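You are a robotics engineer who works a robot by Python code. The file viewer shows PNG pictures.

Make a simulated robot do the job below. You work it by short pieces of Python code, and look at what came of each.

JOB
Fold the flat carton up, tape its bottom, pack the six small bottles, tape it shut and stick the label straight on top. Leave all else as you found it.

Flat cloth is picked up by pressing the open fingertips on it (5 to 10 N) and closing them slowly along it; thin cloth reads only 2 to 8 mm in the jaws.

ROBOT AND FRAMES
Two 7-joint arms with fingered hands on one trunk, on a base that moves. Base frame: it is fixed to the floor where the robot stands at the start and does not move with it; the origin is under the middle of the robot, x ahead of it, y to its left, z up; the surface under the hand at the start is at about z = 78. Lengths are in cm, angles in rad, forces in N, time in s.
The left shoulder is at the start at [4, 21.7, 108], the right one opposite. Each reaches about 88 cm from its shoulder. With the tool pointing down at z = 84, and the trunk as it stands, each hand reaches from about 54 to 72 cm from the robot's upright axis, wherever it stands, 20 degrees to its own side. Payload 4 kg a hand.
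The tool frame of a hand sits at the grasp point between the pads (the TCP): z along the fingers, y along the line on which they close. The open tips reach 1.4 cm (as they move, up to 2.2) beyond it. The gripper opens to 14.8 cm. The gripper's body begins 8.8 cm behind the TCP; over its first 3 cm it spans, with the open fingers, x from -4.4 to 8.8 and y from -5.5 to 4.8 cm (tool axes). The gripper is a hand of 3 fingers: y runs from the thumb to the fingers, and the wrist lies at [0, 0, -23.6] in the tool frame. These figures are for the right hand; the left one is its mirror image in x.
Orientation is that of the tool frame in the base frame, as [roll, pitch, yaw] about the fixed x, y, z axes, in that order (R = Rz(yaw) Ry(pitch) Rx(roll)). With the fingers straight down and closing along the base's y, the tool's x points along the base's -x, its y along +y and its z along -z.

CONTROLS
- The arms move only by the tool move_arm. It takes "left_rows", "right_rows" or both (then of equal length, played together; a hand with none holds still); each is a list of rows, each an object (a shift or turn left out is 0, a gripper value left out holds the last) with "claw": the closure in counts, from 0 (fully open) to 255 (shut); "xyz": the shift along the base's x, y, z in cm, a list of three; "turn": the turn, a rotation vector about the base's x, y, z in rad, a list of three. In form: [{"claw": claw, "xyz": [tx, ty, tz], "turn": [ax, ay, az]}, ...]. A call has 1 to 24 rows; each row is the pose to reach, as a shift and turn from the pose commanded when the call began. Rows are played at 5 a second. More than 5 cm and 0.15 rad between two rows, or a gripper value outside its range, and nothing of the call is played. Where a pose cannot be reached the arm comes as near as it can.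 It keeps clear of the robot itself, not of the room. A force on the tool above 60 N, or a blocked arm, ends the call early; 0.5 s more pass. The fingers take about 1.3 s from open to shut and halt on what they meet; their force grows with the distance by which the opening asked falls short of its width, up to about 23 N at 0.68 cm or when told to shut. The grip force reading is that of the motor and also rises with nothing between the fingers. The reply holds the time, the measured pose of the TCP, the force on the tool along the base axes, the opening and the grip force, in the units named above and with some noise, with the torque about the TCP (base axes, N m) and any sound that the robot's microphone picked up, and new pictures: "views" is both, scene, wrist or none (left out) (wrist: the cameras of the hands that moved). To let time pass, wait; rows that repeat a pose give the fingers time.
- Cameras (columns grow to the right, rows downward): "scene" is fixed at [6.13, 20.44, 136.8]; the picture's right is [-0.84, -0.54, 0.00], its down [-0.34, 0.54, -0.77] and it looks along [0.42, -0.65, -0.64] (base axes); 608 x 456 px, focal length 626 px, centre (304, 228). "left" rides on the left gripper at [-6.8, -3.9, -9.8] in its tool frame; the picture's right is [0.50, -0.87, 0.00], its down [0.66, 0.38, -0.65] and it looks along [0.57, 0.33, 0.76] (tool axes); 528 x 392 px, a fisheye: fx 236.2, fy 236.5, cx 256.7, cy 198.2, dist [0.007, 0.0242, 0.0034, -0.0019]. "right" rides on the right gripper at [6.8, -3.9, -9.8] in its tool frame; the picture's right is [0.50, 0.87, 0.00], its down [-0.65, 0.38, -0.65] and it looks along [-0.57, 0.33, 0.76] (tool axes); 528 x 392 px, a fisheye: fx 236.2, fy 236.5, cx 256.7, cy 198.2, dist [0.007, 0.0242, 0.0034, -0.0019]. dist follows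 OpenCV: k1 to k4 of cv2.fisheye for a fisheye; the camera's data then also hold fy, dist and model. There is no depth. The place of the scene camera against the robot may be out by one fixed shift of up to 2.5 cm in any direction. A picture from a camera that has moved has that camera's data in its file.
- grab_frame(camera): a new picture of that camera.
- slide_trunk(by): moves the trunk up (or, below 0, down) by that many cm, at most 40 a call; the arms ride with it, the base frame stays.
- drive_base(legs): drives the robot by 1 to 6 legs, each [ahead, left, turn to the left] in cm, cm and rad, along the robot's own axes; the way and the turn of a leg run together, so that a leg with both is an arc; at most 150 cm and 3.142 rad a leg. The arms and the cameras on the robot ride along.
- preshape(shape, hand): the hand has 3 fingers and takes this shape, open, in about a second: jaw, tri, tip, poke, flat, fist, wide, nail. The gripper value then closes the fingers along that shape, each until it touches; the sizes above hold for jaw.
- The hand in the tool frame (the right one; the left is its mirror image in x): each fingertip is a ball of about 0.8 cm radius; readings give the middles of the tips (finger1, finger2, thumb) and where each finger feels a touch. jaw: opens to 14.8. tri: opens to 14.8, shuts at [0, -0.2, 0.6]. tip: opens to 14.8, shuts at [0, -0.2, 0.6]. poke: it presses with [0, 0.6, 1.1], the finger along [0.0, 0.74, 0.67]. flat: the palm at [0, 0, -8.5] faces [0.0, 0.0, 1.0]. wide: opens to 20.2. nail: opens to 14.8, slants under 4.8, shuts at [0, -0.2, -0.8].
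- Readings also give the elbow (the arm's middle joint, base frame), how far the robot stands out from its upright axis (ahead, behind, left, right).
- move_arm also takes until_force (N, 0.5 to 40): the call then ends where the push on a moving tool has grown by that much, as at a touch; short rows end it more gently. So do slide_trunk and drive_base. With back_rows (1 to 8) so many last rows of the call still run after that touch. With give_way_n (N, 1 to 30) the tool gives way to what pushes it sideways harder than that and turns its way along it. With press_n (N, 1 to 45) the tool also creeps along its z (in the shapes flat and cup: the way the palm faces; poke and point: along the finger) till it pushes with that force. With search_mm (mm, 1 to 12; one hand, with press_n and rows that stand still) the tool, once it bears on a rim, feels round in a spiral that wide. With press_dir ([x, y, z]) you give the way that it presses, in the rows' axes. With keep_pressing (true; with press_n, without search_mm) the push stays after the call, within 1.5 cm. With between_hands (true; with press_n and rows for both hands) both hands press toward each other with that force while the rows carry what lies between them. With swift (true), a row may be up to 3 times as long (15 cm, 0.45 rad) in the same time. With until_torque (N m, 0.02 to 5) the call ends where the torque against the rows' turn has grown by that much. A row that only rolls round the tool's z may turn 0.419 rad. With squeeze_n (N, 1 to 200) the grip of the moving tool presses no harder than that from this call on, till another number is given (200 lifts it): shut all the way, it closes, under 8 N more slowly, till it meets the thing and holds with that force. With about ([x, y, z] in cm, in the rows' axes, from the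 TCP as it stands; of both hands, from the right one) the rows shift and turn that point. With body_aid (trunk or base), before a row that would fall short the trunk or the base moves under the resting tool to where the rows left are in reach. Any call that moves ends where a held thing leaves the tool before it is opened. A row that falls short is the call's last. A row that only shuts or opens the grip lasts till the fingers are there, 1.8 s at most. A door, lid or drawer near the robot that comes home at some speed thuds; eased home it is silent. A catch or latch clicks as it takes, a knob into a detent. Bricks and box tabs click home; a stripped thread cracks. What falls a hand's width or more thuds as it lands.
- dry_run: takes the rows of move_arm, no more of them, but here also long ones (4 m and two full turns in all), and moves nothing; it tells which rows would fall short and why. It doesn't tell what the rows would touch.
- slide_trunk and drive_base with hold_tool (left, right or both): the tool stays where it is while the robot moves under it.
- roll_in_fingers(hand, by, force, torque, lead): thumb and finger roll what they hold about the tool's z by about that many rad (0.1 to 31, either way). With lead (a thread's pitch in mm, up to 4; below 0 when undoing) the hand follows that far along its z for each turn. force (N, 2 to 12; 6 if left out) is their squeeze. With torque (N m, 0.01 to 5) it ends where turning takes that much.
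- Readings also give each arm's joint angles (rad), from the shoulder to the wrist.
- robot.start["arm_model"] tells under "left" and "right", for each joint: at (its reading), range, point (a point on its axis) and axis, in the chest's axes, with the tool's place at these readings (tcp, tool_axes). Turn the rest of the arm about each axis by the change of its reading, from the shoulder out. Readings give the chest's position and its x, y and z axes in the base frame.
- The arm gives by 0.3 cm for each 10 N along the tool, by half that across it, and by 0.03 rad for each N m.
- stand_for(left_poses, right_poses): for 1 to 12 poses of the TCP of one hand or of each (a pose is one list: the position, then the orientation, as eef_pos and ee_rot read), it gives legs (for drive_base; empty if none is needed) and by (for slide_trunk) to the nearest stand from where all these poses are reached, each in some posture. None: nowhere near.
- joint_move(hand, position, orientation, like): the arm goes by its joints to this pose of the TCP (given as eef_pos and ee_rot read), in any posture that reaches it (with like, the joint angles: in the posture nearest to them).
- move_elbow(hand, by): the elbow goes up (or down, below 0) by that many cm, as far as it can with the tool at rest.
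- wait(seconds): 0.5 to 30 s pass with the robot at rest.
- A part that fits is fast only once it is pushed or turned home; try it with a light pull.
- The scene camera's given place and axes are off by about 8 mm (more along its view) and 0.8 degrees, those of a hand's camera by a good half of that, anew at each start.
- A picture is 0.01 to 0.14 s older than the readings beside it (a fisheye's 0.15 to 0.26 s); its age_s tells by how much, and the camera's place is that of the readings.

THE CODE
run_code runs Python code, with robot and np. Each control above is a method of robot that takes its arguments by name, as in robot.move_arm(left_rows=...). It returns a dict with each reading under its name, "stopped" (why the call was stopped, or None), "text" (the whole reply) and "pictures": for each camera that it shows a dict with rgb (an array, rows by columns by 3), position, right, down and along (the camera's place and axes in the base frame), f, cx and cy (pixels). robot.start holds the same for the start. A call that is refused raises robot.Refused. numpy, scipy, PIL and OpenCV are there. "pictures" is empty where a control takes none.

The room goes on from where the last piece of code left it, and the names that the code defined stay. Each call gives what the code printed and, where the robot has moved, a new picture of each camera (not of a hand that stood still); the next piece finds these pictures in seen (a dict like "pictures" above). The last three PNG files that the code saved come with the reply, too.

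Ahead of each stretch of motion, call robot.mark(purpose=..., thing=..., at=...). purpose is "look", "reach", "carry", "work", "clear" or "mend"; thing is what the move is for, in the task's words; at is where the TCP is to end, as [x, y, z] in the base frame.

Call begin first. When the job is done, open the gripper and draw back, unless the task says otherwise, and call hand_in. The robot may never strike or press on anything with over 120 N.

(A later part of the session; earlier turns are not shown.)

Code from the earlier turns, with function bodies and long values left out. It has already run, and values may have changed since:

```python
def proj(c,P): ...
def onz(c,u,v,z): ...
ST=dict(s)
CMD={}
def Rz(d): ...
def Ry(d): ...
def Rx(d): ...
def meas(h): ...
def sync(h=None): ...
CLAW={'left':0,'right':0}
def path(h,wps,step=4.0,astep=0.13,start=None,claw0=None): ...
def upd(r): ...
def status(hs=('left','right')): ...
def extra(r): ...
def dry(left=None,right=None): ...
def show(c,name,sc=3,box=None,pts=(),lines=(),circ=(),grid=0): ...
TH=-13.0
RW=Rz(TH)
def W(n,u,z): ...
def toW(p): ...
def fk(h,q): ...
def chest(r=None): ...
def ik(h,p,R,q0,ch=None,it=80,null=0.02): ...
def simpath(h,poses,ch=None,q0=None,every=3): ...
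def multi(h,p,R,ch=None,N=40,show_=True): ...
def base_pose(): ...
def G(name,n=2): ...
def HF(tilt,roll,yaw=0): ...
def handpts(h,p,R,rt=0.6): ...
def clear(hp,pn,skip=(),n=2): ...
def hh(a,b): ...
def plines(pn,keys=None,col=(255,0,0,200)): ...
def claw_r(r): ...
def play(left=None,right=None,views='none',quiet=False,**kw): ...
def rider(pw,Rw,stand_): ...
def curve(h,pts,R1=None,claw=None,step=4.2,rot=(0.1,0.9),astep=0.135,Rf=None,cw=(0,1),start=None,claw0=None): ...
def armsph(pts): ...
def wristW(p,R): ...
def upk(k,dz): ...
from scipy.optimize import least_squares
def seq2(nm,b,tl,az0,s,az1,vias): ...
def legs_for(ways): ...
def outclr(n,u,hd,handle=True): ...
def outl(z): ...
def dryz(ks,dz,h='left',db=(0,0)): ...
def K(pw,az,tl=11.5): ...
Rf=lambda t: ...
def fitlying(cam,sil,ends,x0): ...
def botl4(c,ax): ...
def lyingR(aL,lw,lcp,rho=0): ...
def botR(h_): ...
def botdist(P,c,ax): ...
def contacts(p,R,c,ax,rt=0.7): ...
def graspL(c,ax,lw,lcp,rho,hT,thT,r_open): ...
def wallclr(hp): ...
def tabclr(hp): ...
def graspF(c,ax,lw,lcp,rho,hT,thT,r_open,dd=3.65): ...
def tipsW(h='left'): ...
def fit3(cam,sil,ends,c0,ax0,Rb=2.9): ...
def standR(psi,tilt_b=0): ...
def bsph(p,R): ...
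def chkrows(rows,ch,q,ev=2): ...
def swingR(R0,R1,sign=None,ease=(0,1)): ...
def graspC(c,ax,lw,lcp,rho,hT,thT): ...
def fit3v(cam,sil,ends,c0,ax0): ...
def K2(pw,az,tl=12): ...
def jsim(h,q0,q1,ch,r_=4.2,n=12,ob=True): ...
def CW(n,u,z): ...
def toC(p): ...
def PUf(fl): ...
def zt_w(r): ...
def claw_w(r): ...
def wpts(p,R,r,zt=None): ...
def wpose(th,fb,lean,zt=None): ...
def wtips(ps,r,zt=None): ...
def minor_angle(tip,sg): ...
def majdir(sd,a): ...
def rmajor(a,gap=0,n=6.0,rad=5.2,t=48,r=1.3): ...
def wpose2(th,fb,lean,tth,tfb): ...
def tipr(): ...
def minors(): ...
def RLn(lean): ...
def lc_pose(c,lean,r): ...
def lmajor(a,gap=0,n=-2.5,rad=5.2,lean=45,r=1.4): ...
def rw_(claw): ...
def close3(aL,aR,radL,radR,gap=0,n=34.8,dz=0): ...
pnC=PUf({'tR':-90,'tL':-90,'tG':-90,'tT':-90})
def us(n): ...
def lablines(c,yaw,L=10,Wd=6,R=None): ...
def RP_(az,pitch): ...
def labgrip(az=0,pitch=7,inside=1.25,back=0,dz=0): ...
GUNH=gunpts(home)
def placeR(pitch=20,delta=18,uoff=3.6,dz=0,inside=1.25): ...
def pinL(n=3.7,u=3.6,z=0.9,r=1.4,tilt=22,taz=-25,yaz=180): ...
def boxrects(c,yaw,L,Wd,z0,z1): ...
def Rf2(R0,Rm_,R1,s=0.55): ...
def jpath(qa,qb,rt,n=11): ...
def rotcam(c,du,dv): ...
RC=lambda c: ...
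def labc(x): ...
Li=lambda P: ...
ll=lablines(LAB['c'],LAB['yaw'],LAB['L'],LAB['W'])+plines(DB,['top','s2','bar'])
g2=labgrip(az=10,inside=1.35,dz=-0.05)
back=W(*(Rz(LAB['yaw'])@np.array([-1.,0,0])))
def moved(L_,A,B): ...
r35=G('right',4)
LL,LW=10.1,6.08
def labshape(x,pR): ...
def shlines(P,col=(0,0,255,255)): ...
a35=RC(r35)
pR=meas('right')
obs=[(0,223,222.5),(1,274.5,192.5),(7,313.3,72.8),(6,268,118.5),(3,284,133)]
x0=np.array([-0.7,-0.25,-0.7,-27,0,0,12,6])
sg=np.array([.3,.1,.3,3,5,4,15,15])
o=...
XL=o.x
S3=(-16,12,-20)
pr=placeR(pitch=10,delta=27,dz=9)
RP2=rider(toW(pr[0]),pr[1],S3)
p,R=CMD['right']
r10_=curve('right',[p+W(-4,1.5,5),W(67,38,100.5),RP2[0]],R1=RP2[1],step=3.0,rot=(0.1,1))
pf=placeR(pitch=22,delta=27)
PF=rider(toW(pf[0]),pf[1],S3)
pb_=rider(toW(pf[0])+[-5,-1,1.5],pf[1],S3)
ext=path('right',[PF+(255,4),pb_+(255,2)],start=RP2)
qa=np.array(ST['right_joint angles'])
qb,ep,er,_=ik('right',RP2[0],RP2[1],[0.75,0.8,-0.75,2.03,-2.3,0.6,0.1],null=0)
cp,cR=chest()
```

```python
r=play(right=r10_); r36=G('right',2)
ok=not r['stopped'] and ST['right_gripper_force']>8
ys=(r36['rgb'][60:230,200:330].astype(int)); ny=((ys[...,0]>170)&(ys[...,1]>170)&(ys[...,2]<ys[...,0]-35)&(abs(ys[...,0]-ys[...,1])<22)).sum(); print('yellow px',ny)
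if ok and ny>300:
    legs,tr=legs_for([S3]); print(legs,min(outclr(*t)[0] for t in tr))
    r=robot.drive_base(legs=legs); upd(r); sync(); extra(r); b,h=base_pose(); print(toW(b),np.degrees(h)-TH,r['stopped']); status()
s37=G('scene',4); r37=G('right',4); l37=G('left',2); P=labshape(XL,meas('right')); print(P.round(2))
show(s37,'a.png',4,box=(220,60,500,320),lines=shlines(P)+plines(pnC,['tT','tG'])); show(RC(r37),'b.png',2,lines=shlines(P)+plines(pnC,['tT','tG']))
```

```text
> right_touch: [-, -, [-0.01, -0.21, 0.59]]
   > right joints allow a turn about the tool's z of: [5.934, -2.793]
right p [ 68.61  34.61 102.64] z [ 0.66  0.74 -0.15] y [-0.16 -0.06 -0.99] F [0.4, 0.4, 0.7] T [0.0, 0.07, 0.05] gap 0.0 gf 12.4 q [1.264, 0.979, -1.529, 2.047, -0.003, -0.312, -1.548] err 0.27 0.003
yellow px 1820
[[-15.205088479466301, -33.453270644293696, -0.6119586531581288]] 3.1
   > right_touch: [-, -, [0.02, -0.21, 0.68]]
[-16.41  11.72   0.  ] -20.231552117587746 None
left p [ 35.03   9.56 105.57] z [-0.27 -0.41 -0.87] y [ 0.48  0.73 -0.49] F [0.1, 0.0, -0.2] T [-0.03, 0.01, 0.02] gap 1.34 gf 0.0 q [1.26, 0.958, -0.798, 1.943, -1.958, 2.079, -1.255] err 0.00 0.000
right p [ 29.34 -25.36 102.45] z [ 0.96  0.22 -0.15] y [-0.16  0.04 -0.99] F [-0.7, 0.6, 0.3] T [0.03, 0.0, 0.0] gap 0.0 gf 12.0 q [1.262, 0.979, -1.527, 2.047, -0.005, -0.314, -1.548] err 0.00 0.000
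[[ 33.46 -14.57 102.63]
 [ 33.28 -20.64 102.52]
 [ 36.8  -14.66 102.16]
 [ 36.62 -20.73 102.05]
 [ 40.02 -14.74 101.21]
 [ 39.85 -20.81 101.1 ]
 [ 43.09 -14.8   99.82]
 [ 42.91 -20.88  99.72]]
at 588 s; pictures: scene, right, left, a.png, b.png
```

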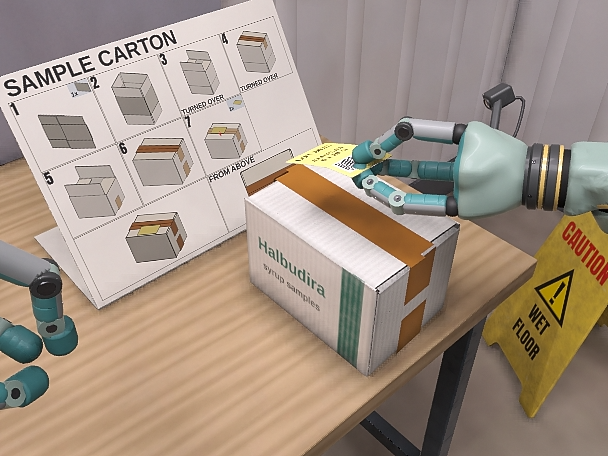

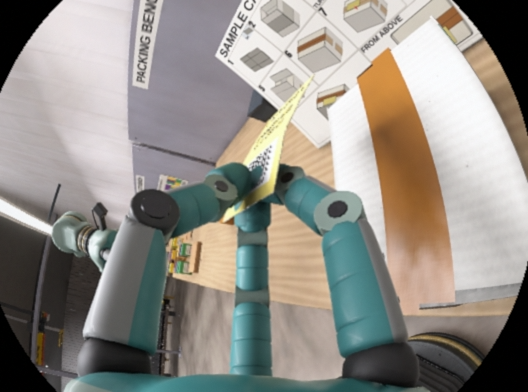

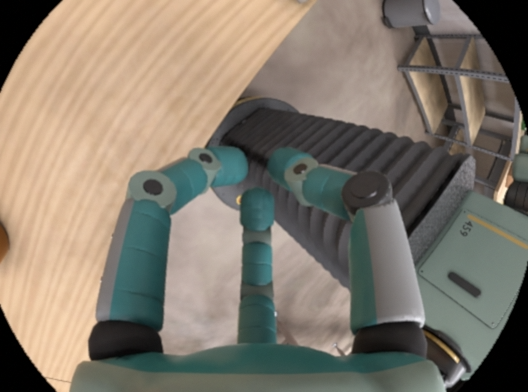

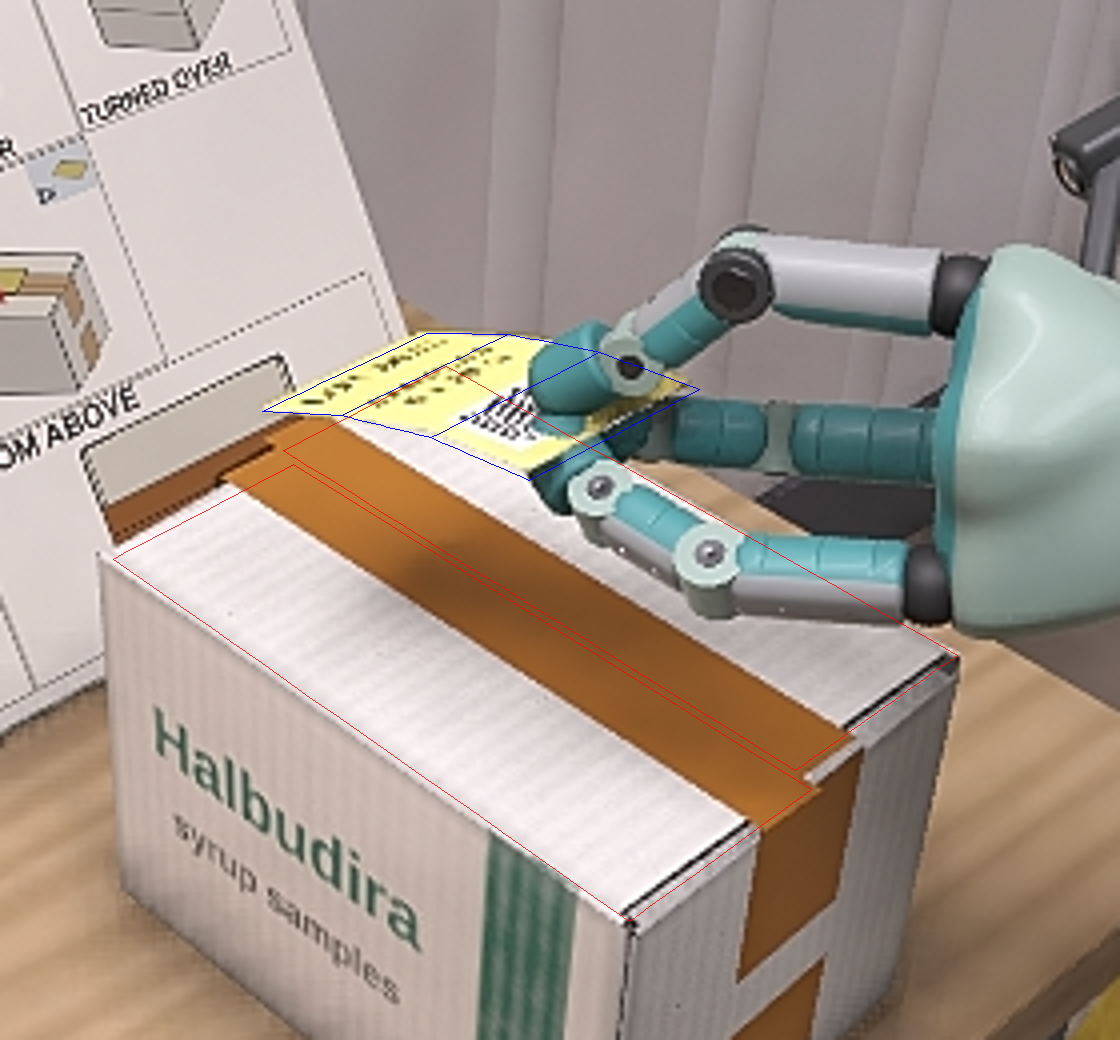

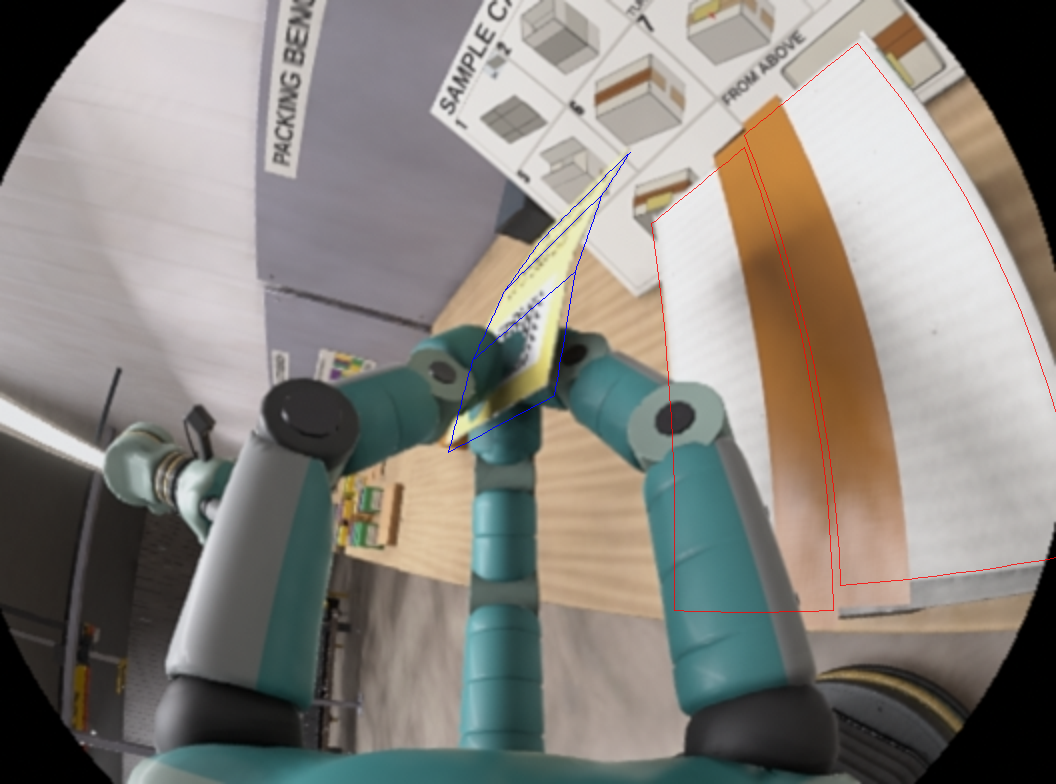

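```python
show(s37,'a.png',9,box=(275,130,405,195),grid=10)
show(s37,'b.png',4.5,box=(235,140,475,305),grid=10)
show(RC(r37),'c.png',6,box=(205,60,335,235),grid=10)
```

```text
at 588 s; pictures: a.png, b.png, c.png
```

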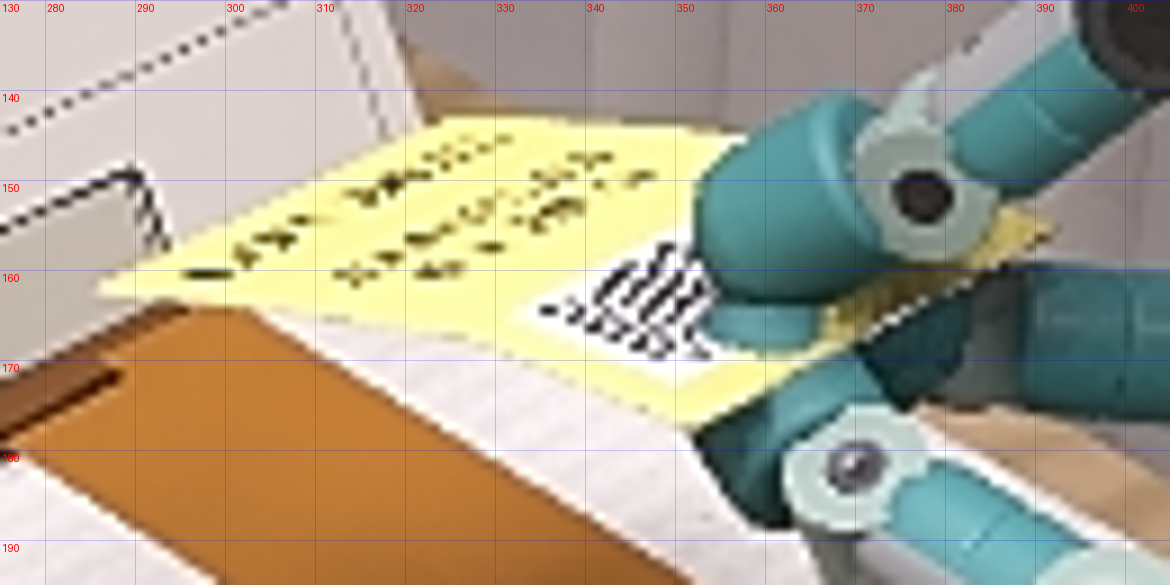

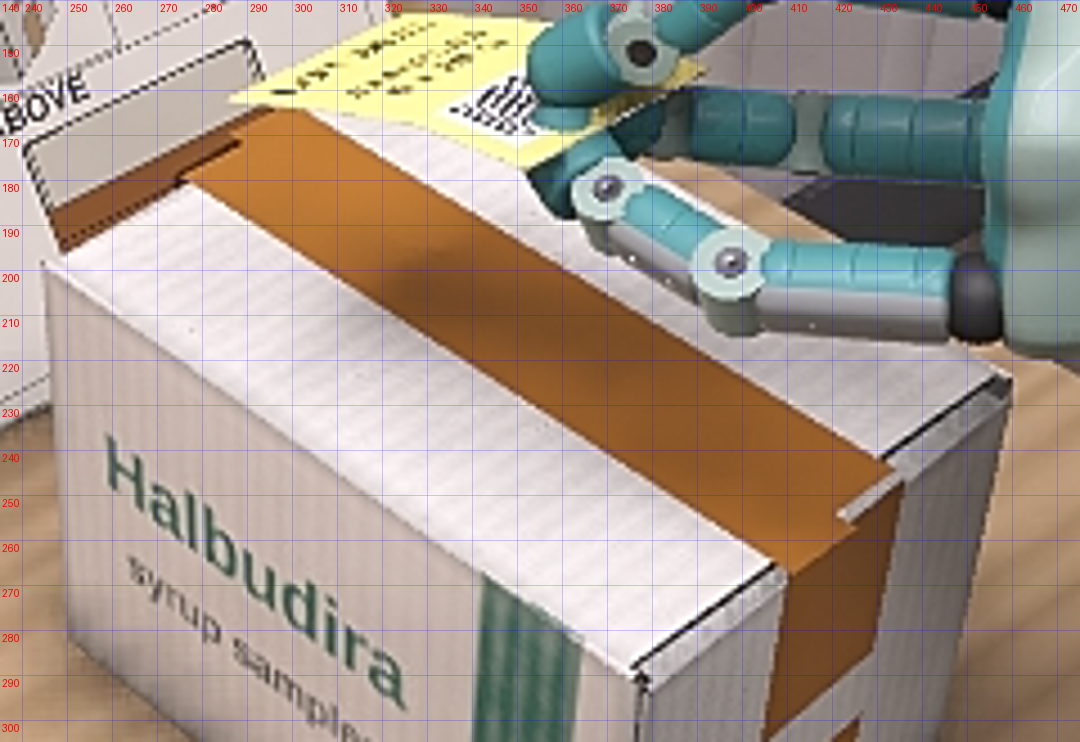

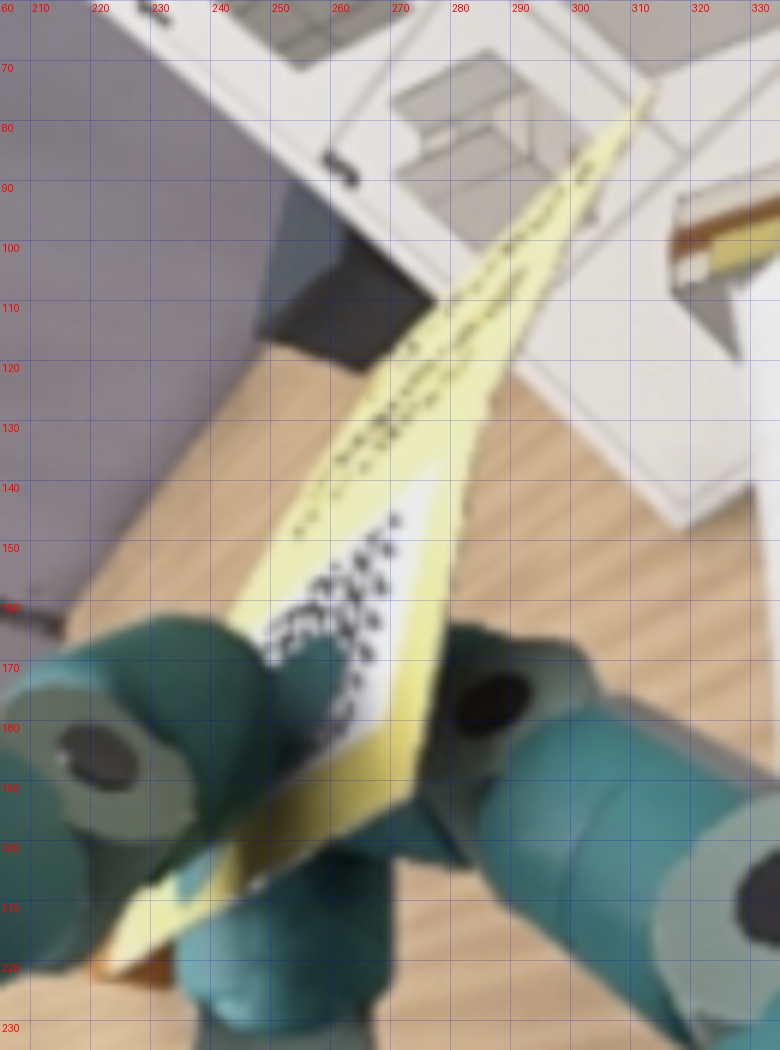

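```python
pR=meas('right'); a37=RC(r37)
obs=[(s37,6,285,162.3),(s37,7,324,142.7),(s37,0,351.3,178),(s37,1,392.7,156),(a37,0,223,222.7),(a37,1,273.7,193),(a37,7,314.5,73)]
def resL(y):
    P=labshape(y[:8],pR); return np.concatenate([proj(c,P[i]+(y[8:11] if c is s37 else 0))-[u,v] for c,i,u,v in obs]+[(y[:8]-x0)/sg*0.3,y[8:11]/0.25])
o=least_squares(resL,np.r_[XL,0,0,0]); XL=o.x[:8]; print(o.x,o.fun.round(1)); P=labshape(XL,pR); print(P.round(2))
def yawof(a,b): d=b-a; return round(float(np.degrees(np.arctan2(d[1],d[0]))),1)
print('label yaw',yawof((P[0]+P[1])/2,(P[6]+P[7])/2),'across',yawof(P[7],P[6])-90,'roll dz',P[6][2]-P[7][2])
for nm,a,b in (('left edge',(376,290.5),(244.3,198.5)),('tape l',(406.5,264.7),(277,180)),('tape r',(433,244),(302.5,164))):
    A,B=onz(s37,*a,92.15),onz(s37,*b,92.15); print(nm,A.round(2),B.round(2),yawof(A,B))
print(onz(s37,459.5,223.5,92.15))
```

```text
[ -0.77  -0.15  -0.49 -27.26   4.1    0.54   4.18   0.32   0.06   0.02  -0.08] [-0.9 -0.1  1.2 -0.3 -0.7  0.6  0.5 -0.3 -0.4  0.4  0.3 -0.5 -0.1  0.4 -0.1  0.3  0.2 -0.   0.2  0.  -0.2 -0.1  0.2  0.1 -0.3]
[[ 33.64 -14.59 102.76]
 [ 33.47 -20.67 102.7 ]
 [ 36.91 -14.68 101.95]
 [ 36.73 -20.76 101.89]
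 [ 40.11 -14.76 100.91]
 [ 39.93 -20.84 100.85]
 [ 43.3  -14.85  99.84]
 [ 43.12 -20.92  99.78]]
label yaw -1.5 across -1.7000000000000028 roll dz 0.0609281587045416
left edge [ 28.54 -13.54  92.15] [ 49.42 -13.83  92.15] -0.8
tape l [ 28.82 -18.73  92.15] [ 49.56 -19.2   92.15] -1.3
tape r [ 28.91 -23.42  92.15] [ 49.94 -23.93  92.15] -1.4
[ 28.98 -28.47  92.15]
at 588 s; pictures: none, as the robot has not moved
```

```python
Bm=np.stack([[0,0,1.],[-1,0,0],[0,-1,0]],1); RLt=Bm@Rz(XL[3])@Ry(XL[4])@Rx(XL[5]); Ht=XL[:3]+RLt[:,0]*LL/3
FE=np.array([43.95,-17.8,92.19]); LY=-1.0
def labpose(phi,tau,dz=0):
    H=FE-Rz(LY)@Ry(phi)@np.array([LL*2/3,0,0])+[0,0,dz]; R=RW@Rz(LY)@Ry(tau)@RLt.T
    return W(*H)-R@Ht,R
def pressL(n,u=None,pre=0,r=1.8,tilt=28):
    u=FE[1]+(FE[0]-n)*np.tan(np.radians(-LY)) if u is None else u; R=Rz(LY)@HF(tilt,90,270)
    return (W(n,u,92.17+0.9-pre)-R@np.array([0,r/2,0.6]),R,claw_r(r))
LP1=pressL(41.5); hl=handpts('left',LP1[0],LP1[1],1.8)
for phi,tau in ((28,24),(22,29),(16,36),(11,42),(7,48)):
    q=labpose(phi,tau); print(phi,tau,toW(q[0]).round(1),clear(handpts('right',q[0],q[1],0.6),pnC,n=1),hh(hl,handpts('right',q[0],q[1],0.6)),wristW(*q).round(0))
Lpre=pressL(42.0,pre=-3.0)
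hov=labpose(28,24,dz=0.8)
r11_=path('right',[hov+(255,10)])
l11_=curve('left',[W(39,2,105),W(42.3,-12.5,100),Lpre[0]],R1=Lpre[1],claw=Lpre[2],step=3.3,rot=(0,0.9))
lay=[labpose(28,24)+(255,)]+[labpose(28-21*t,24+24*t)+(255,) for t in np.linspace(0,1,9)[1:]]
print(len(l11_),labshape(XL,hov)[6:].round(2),hh(handpts('left',Lpre[0],Lpre[1],1.8),handpts('right',*hov,0.6)),wristW(*LP1[:2]))
dry(left=l11_+[LP1],right=r11_+lay)
```

```text
28 24 [ 35.6 -18.1  96.3] [(1.8, 'fa0', 'tG')] (1.3, 'fa1', 'fb2') [ 16. -29. 104.]
22 29 [ 35.4 -18.1  95.9] [(1.6, 'fa0', 'tG')] (1.4, 'fa1', 'fb2') [ 16. -29. 105.]
16 36 [ 35.3 -18.1  95.5] [(1.5, 'fa0', 'tG')] (1.3, 'fa1', 'th2') [ 17. -29. 107.]
11 42 [ 35.4 -18.1  95.1] [(1.3, 'fa1', 'tT')] (1.3, 'fa1', 'th2') [ 19. -29. 108.]
7 48 [ 35.5 -18.1  94.9] [(1.0, 'fa2', 'tT')] (1.1, 'fa1', 'th2') [ 20. -29. 109.]
12 [[ 43.98 -14.76  92.96]
 [ 43.88 -20.84  92.96]] (1.5, 'fa1', 'th2') [ 41.68  -7.19 114.86]
every row is in reach
left fingertips at the last pose, as now bent (base frame): [[37.8, -27.0, 93.2], [35.2, -26.4, 93.2], [36.0, -28.7, 94.3]]
right fingertips at the last pose, as now bent (base frame): [[30.7, -25.8, 94.2], [30.5, -24.8, 94.6], [31.4, -25.5, 95.2]]
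at 588 s; pictures: scene
```

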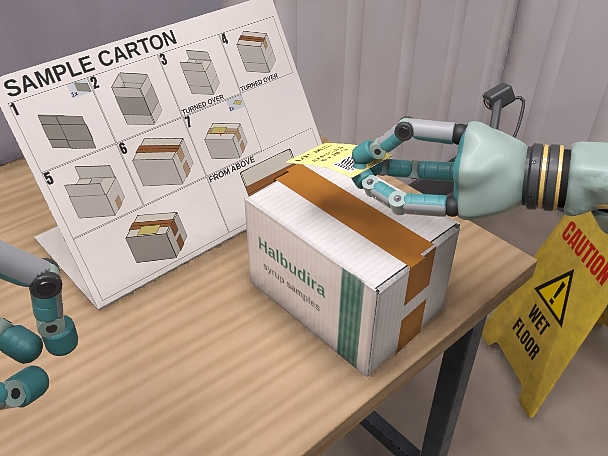

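```python
Lmid=pressL(43.0,u=-9.0,pre=-6.5,r=1.5)
l11_=curve('left',[W(38.5,4,104),Lmid[0]],R1=Lmid[1],claw=Lmid[2],step=3.0,rot=(0,1))
robot.mark(purpose='carry',thing='label',at=[float(x) for x in labpose(7,48)[0]])
r=play(left=l11_,right=r11_)
s38=G('scene',4); r38=G('right',4); l38=G('left',4); P=labshape(XL,meas('right')); print(P.round(2))
tgt=lablines(FE-Rz(LY)@np.array([LL/2,0,0]),LY,LL,LW)
show(s38,'a.png',5,box=(235,130,475,310),lines=shlines(P)+tgt); show(RC(r38),'b.png',2,lines=shlines(P)+tgt); show(l38,'c.png',2,lines=shlines(P)+tgt+plines(pnC,['tT','tG']))
```

```text
> right_touch: [-, -, [-0.01, -0.18, 0.68]]
   > left joints allow a turn about the tool's z of: [2.094, -4.189]
   > right joints allow a turn about the tool's z of: [5.934, -2.967]
left p [ 40.15 -18.84 100.52] z [-0.12 -0.46 -0.88] y [ 0.22  0.85 -0.47] F [-0.5, -0.4, -0.4] T [0.02, 0.01, 0.0] gap 1.34 gf 0.0 q [1.384, 0.264, -1.012, 1.227, -2.328, 1.827, -0.946] err 0.38 0.005
right p [ 30.7  -25.7   97.23] z [ 0.92  0.25 -0.3 ] y [-0.33  0.07 -0.94] F [0.2, -0.2, 0.6] T [-0.03, 0.0, -0.03] gap 0.0 gf 12.3 q [1.401, 0.915, -1.749, 1.944, 0.127, -0.26, -1.569] err 0.14 0.004
[[ 35.05 -14.62  97.63]
 [ 34.96 -20.7   97.63]
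 [ 38.13 -14.67  96.27]
 [ 38.04 -20.75  96.27]
 [ 41.11 -14.71  94.69]
 [ 41.01 -20.79  94.69]
 [ 44.07 -14.76  93.1 ]
 [ 43.98 -20.84  93.09]]
at 591 s; pictures: scene, right, left, a.png, b.png, c.png
```

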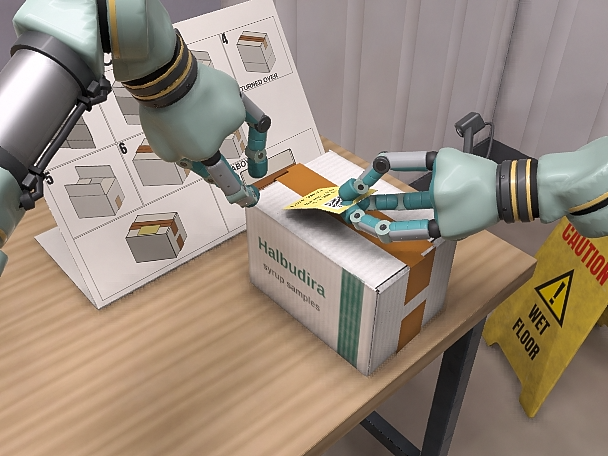

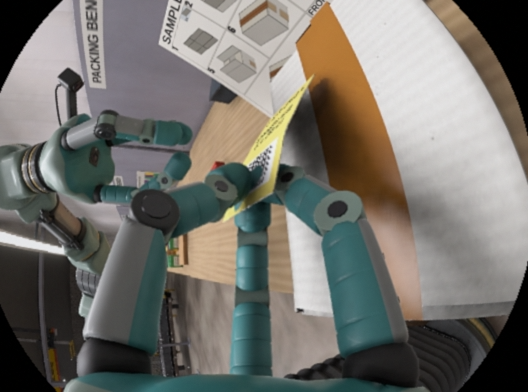

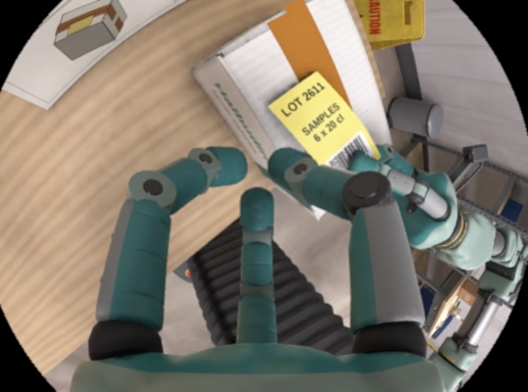

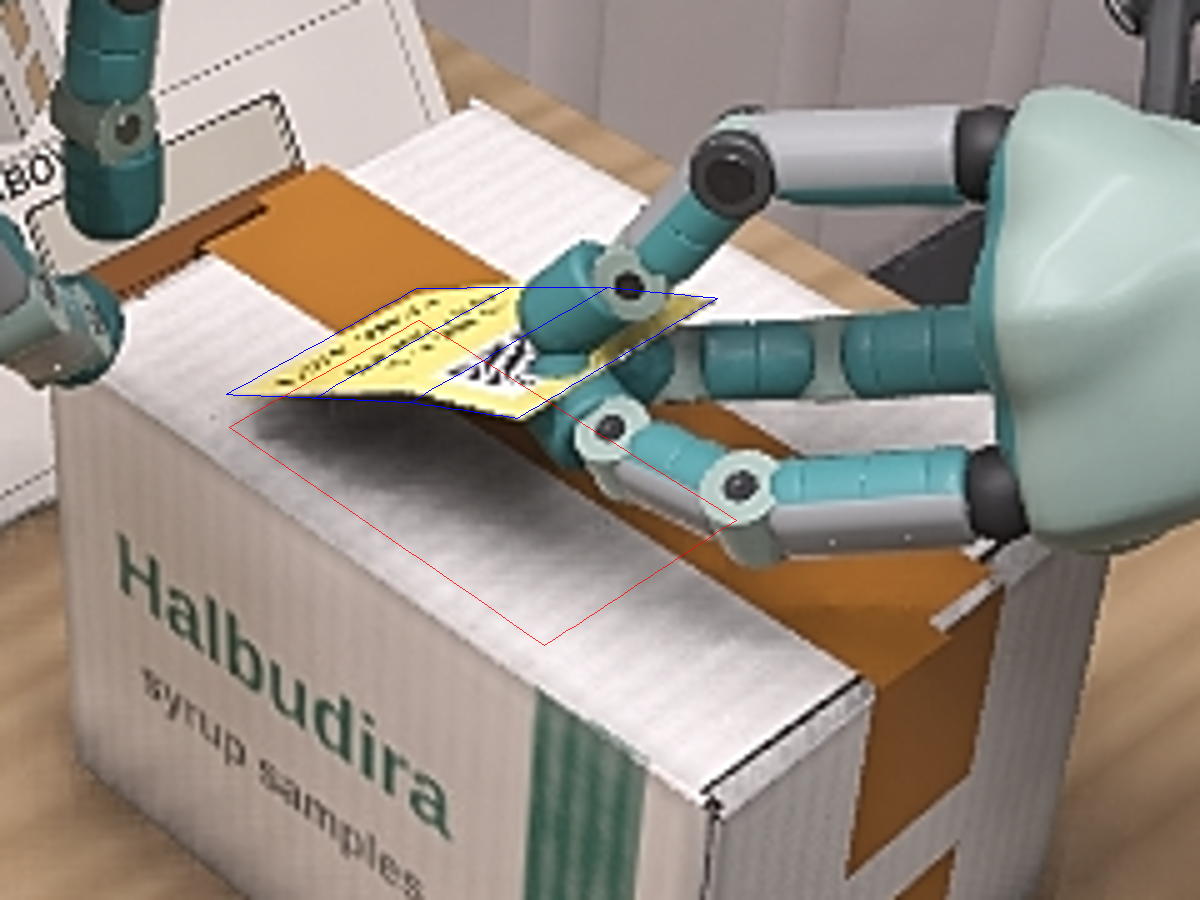

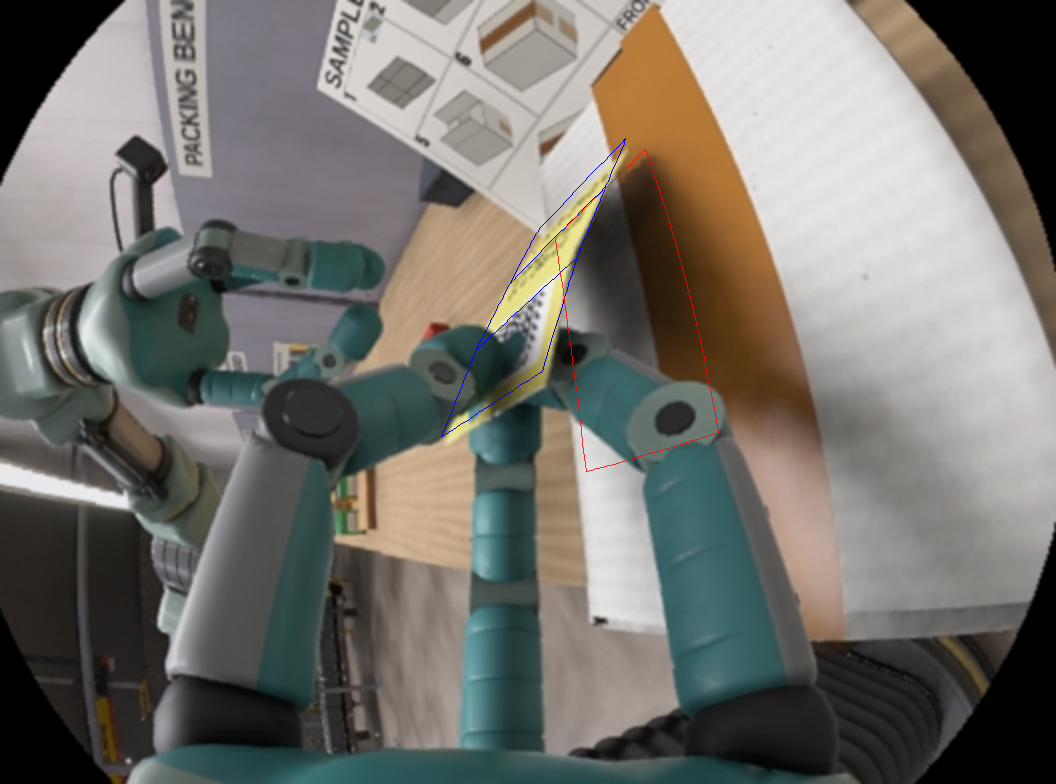

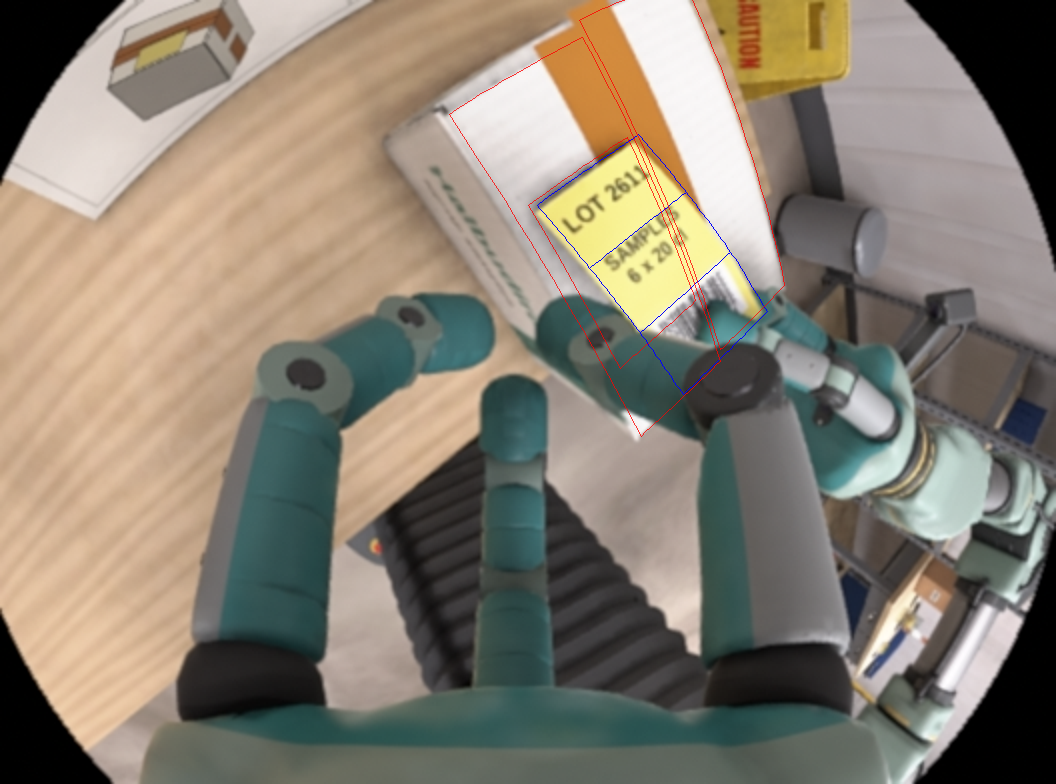

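```python
Lpre=pressL(42.2,pre=-2.2,r=1.5)
l12_=[(CMD['left'][0],CMD['left'][1],CLAW['left'])]*3+curve('left',[pressL(42.7,u=-15,pre=-5,r=1.5)[0],Lpre[0]],R1=Lpre[1],step=1.3)
lay=[labpose(28,24,dz=0.4)+(255,),labpose(28,24)+(255,)]+[labpose(28-21*t,24+24*t)+(255,) for t in np.linspace(0,1,10)[1:]]
print(len(l12_),len(lay),min(hh(handpts('left',*l12_[min(i,len(l12_)-1)][:2],1.5),handpts('right',*lay[min(i,len(lay)-1)][:2],0.6)) for i in range(12)))
r=play(left=l12_,right=lay)
s39=G('scene',4); r39=G('right',4); l39=G('left',4); xl=XL.copy(); xl[6]=7-48; xl[7]=0; P=labshape(xl,meas('right')); print(P.round(2))
show(s39,'a.png',5,box=(235,130,475,310),lines=shlines(P)+tgt); show(RC(r39),'b.png',2,lines=shlines(P)+tgt); show(l39,'c.png',2,lines=shlines(P)+tgt+plines(pnC,['tT','tG']))
```

```text
11 11 (2.2, 'fa1', 'th2')
   > right_touch: [-, -, [-0.06, -0.21, 0.58]]
   > left joints allow a turn about the tool's z of: [2.094, -4.189]
   > right joints allow a turn about the tool's z of: [6.283, -4.887]
left p [ 37.36 -27.35  96.33] z [-0.12 -0.46 -0.88] y [ 0.22  0.85 -0.47] F [1.2, -0.2, 0.1] T [-0.02, 0.01, 0.0] gap 1.34 gf 0.2 q [1.365, 0.019, -1.023, 0.923, -2.379, 1.689, -0.967] err 0.41 0.005
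right p [ 30.6  -25.58  94.98] z [ 0.73  0.29 -0.62] y [-0.67  0.16 -0.72] F [-0.3, -0.5, -0.4] T [-0.03, 0.02, 0.05] gap 0.0 gf 11.4 q [1.96, 0.649, -2.431, 1.831, 0.52, -0.023, -1.478] err 0.17 0.005
[[ 35.15 -14.53  95.62]
 [ 35.06 -20.61  95.63]
 [ 37.42 -14.57  93.13]
 [ 37.32 -20.65  93.14]
 [ 40.76 -14.62  92.74]
 [ 40.67 -20.7   92.75]
 [ 44.1  -14.67  92.34]
 [ 44.01 -20.75  92.35]]
at 594 s; pictures: scene, right, left, a.png, b.png, c.png
```

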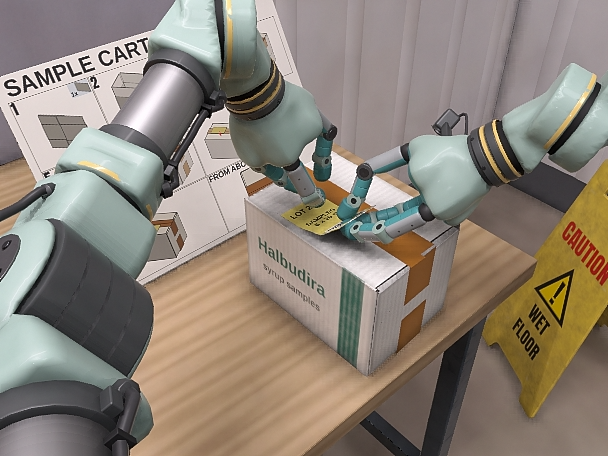

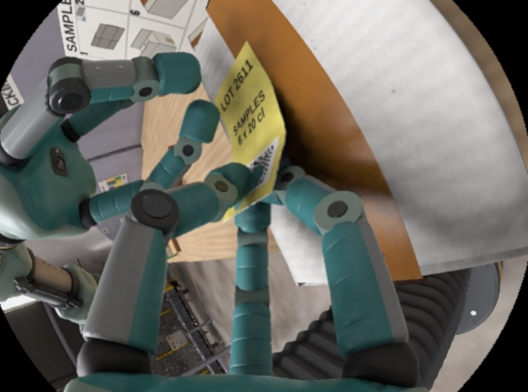

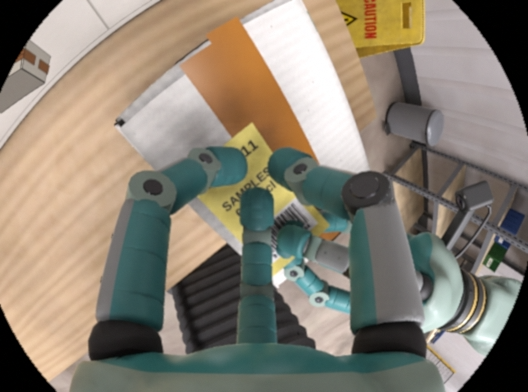

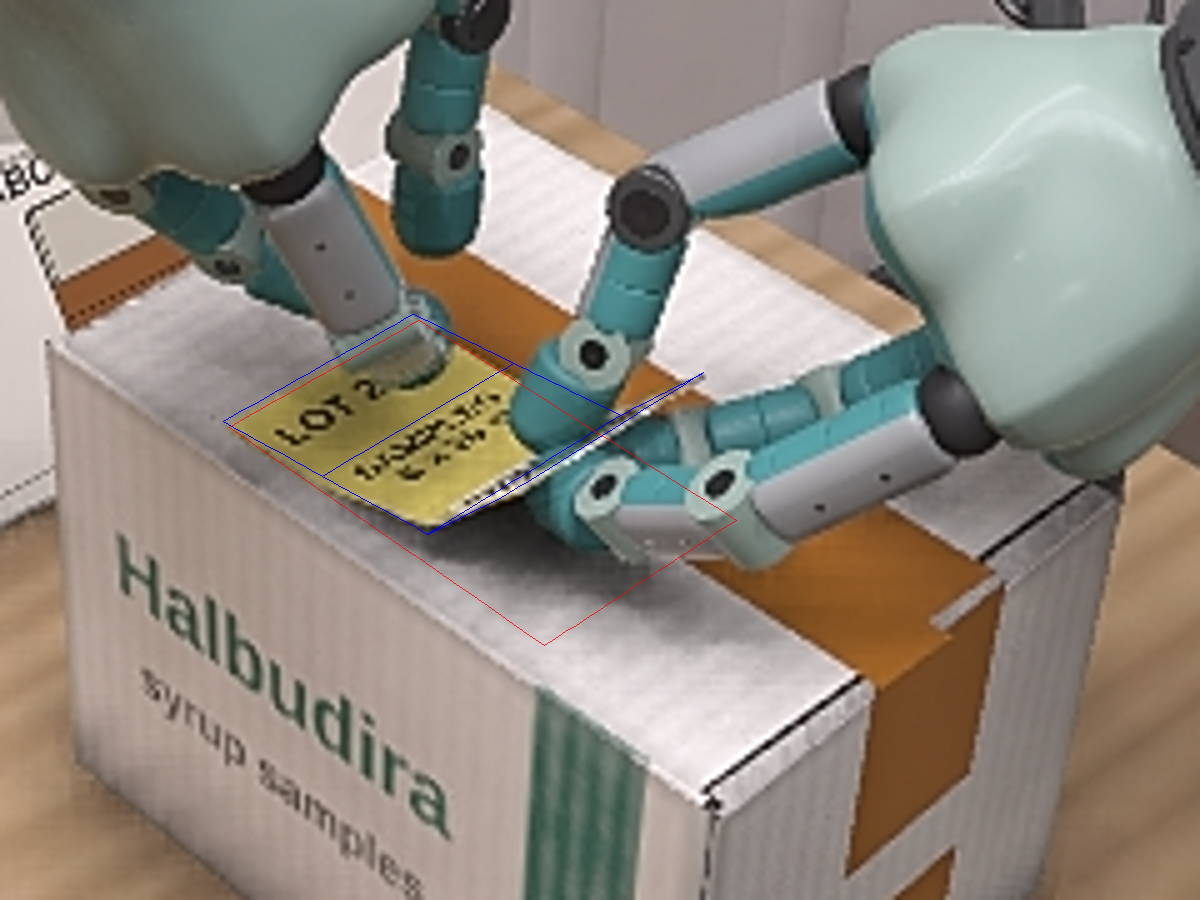

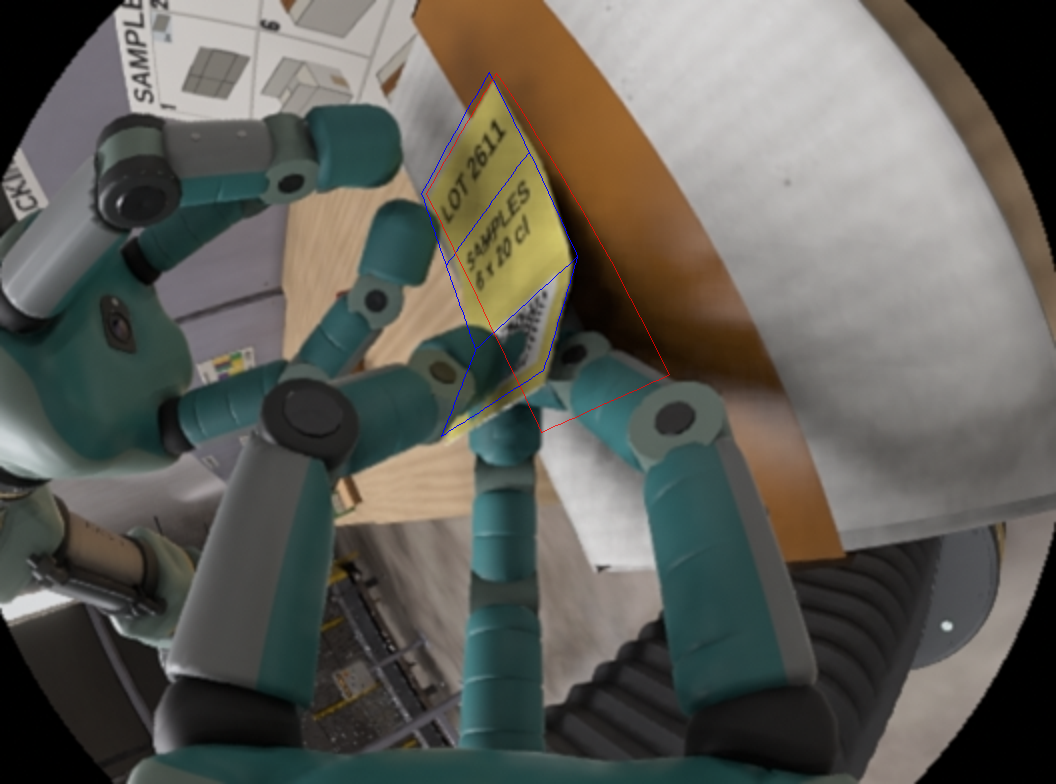

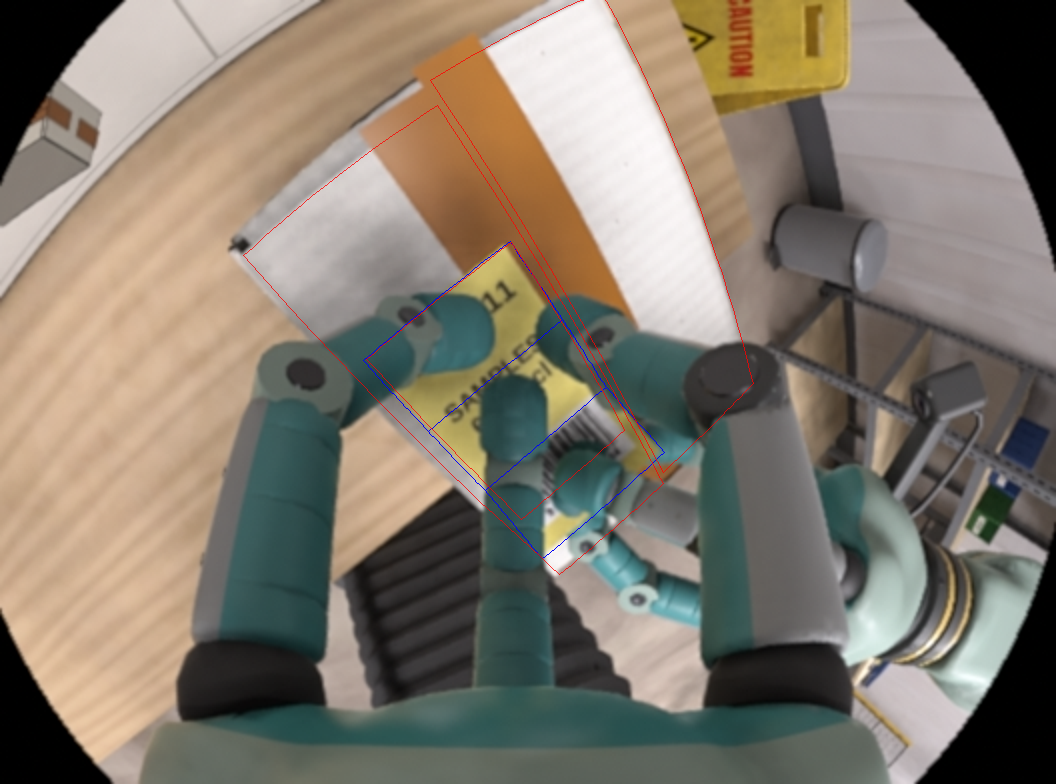

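```python
LP1=pressL(42.0,pre=-0.6,r=1.5)
robot.mark(purpose='work',thing='label: press it onto the carton',at=[float(x) for x in pressL(42.0,r=1.5)[0]])
r=play(left=path('left',[LP1+(3,)]),quiet=True)
r=play(left=[LP1]*6,press_n=7,press_dir=[0,0,-1],keep_pressing=True); status(['right']); print([t.round(2) for t in tipsW('left')])
s40=G('scene',3); r40=G('right',3); l40=G('left',3)
show(s40,'a.png',5,box=(235,130,475,310),lines=tgt); show(RC(r40),'b.png',4,box=(150,10,400,260),lines=tgt); show(l40,'c.png',2,lines=tgt)
```

```text
> left_mean force: [-0.01, 0.92, 4.8]
   > left_still pressing with: 7
   > left_touch: [[-0.79, 0.96, 1.49], [0.85, 0.86, 1.52], -]
   > right_mean force: [0.21, -0.33, -0.07]
   > right_touch: [-, -, [-0.01, -0.24, 0.55]]
   > left joints allow a turn about the tool's z of: [2.094, -4.189]
left p [ 36.99 -27.15  94.02] z [-0.12 -0.46 -0.88] y [ 0.22  0.85 -0.47] F [-0.1, 1.4, 7.3] T [0.03, -0.02, -0.02] gap 1.25 gf 0.1 q [1.325, 0.023, -1.03, 0.932, -2.381, 1.649, -0.956] err 0.55 0.007
right p [ 30.58 -25.58  94.98] z [ 0.73  0.29 -0.62] y [-0.67  0.15 -0.72] F [1.0, 0.0, -0.3] T [-0.02, -0.04, 0.02] gap 0.0 gf 12.0 q [1.96, 0.648, -2.433, 1.827, 0.52, -0.021, -1.478] err 0.16 0.006
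[array([ 43.36, -17.94,  93.19]), array([ 40.97, -17.85,  93.19]), array([ 42.04, -19.75,  94.27])]
at 597 s; pictures: scene, left, a.png, b.png, c.png
```

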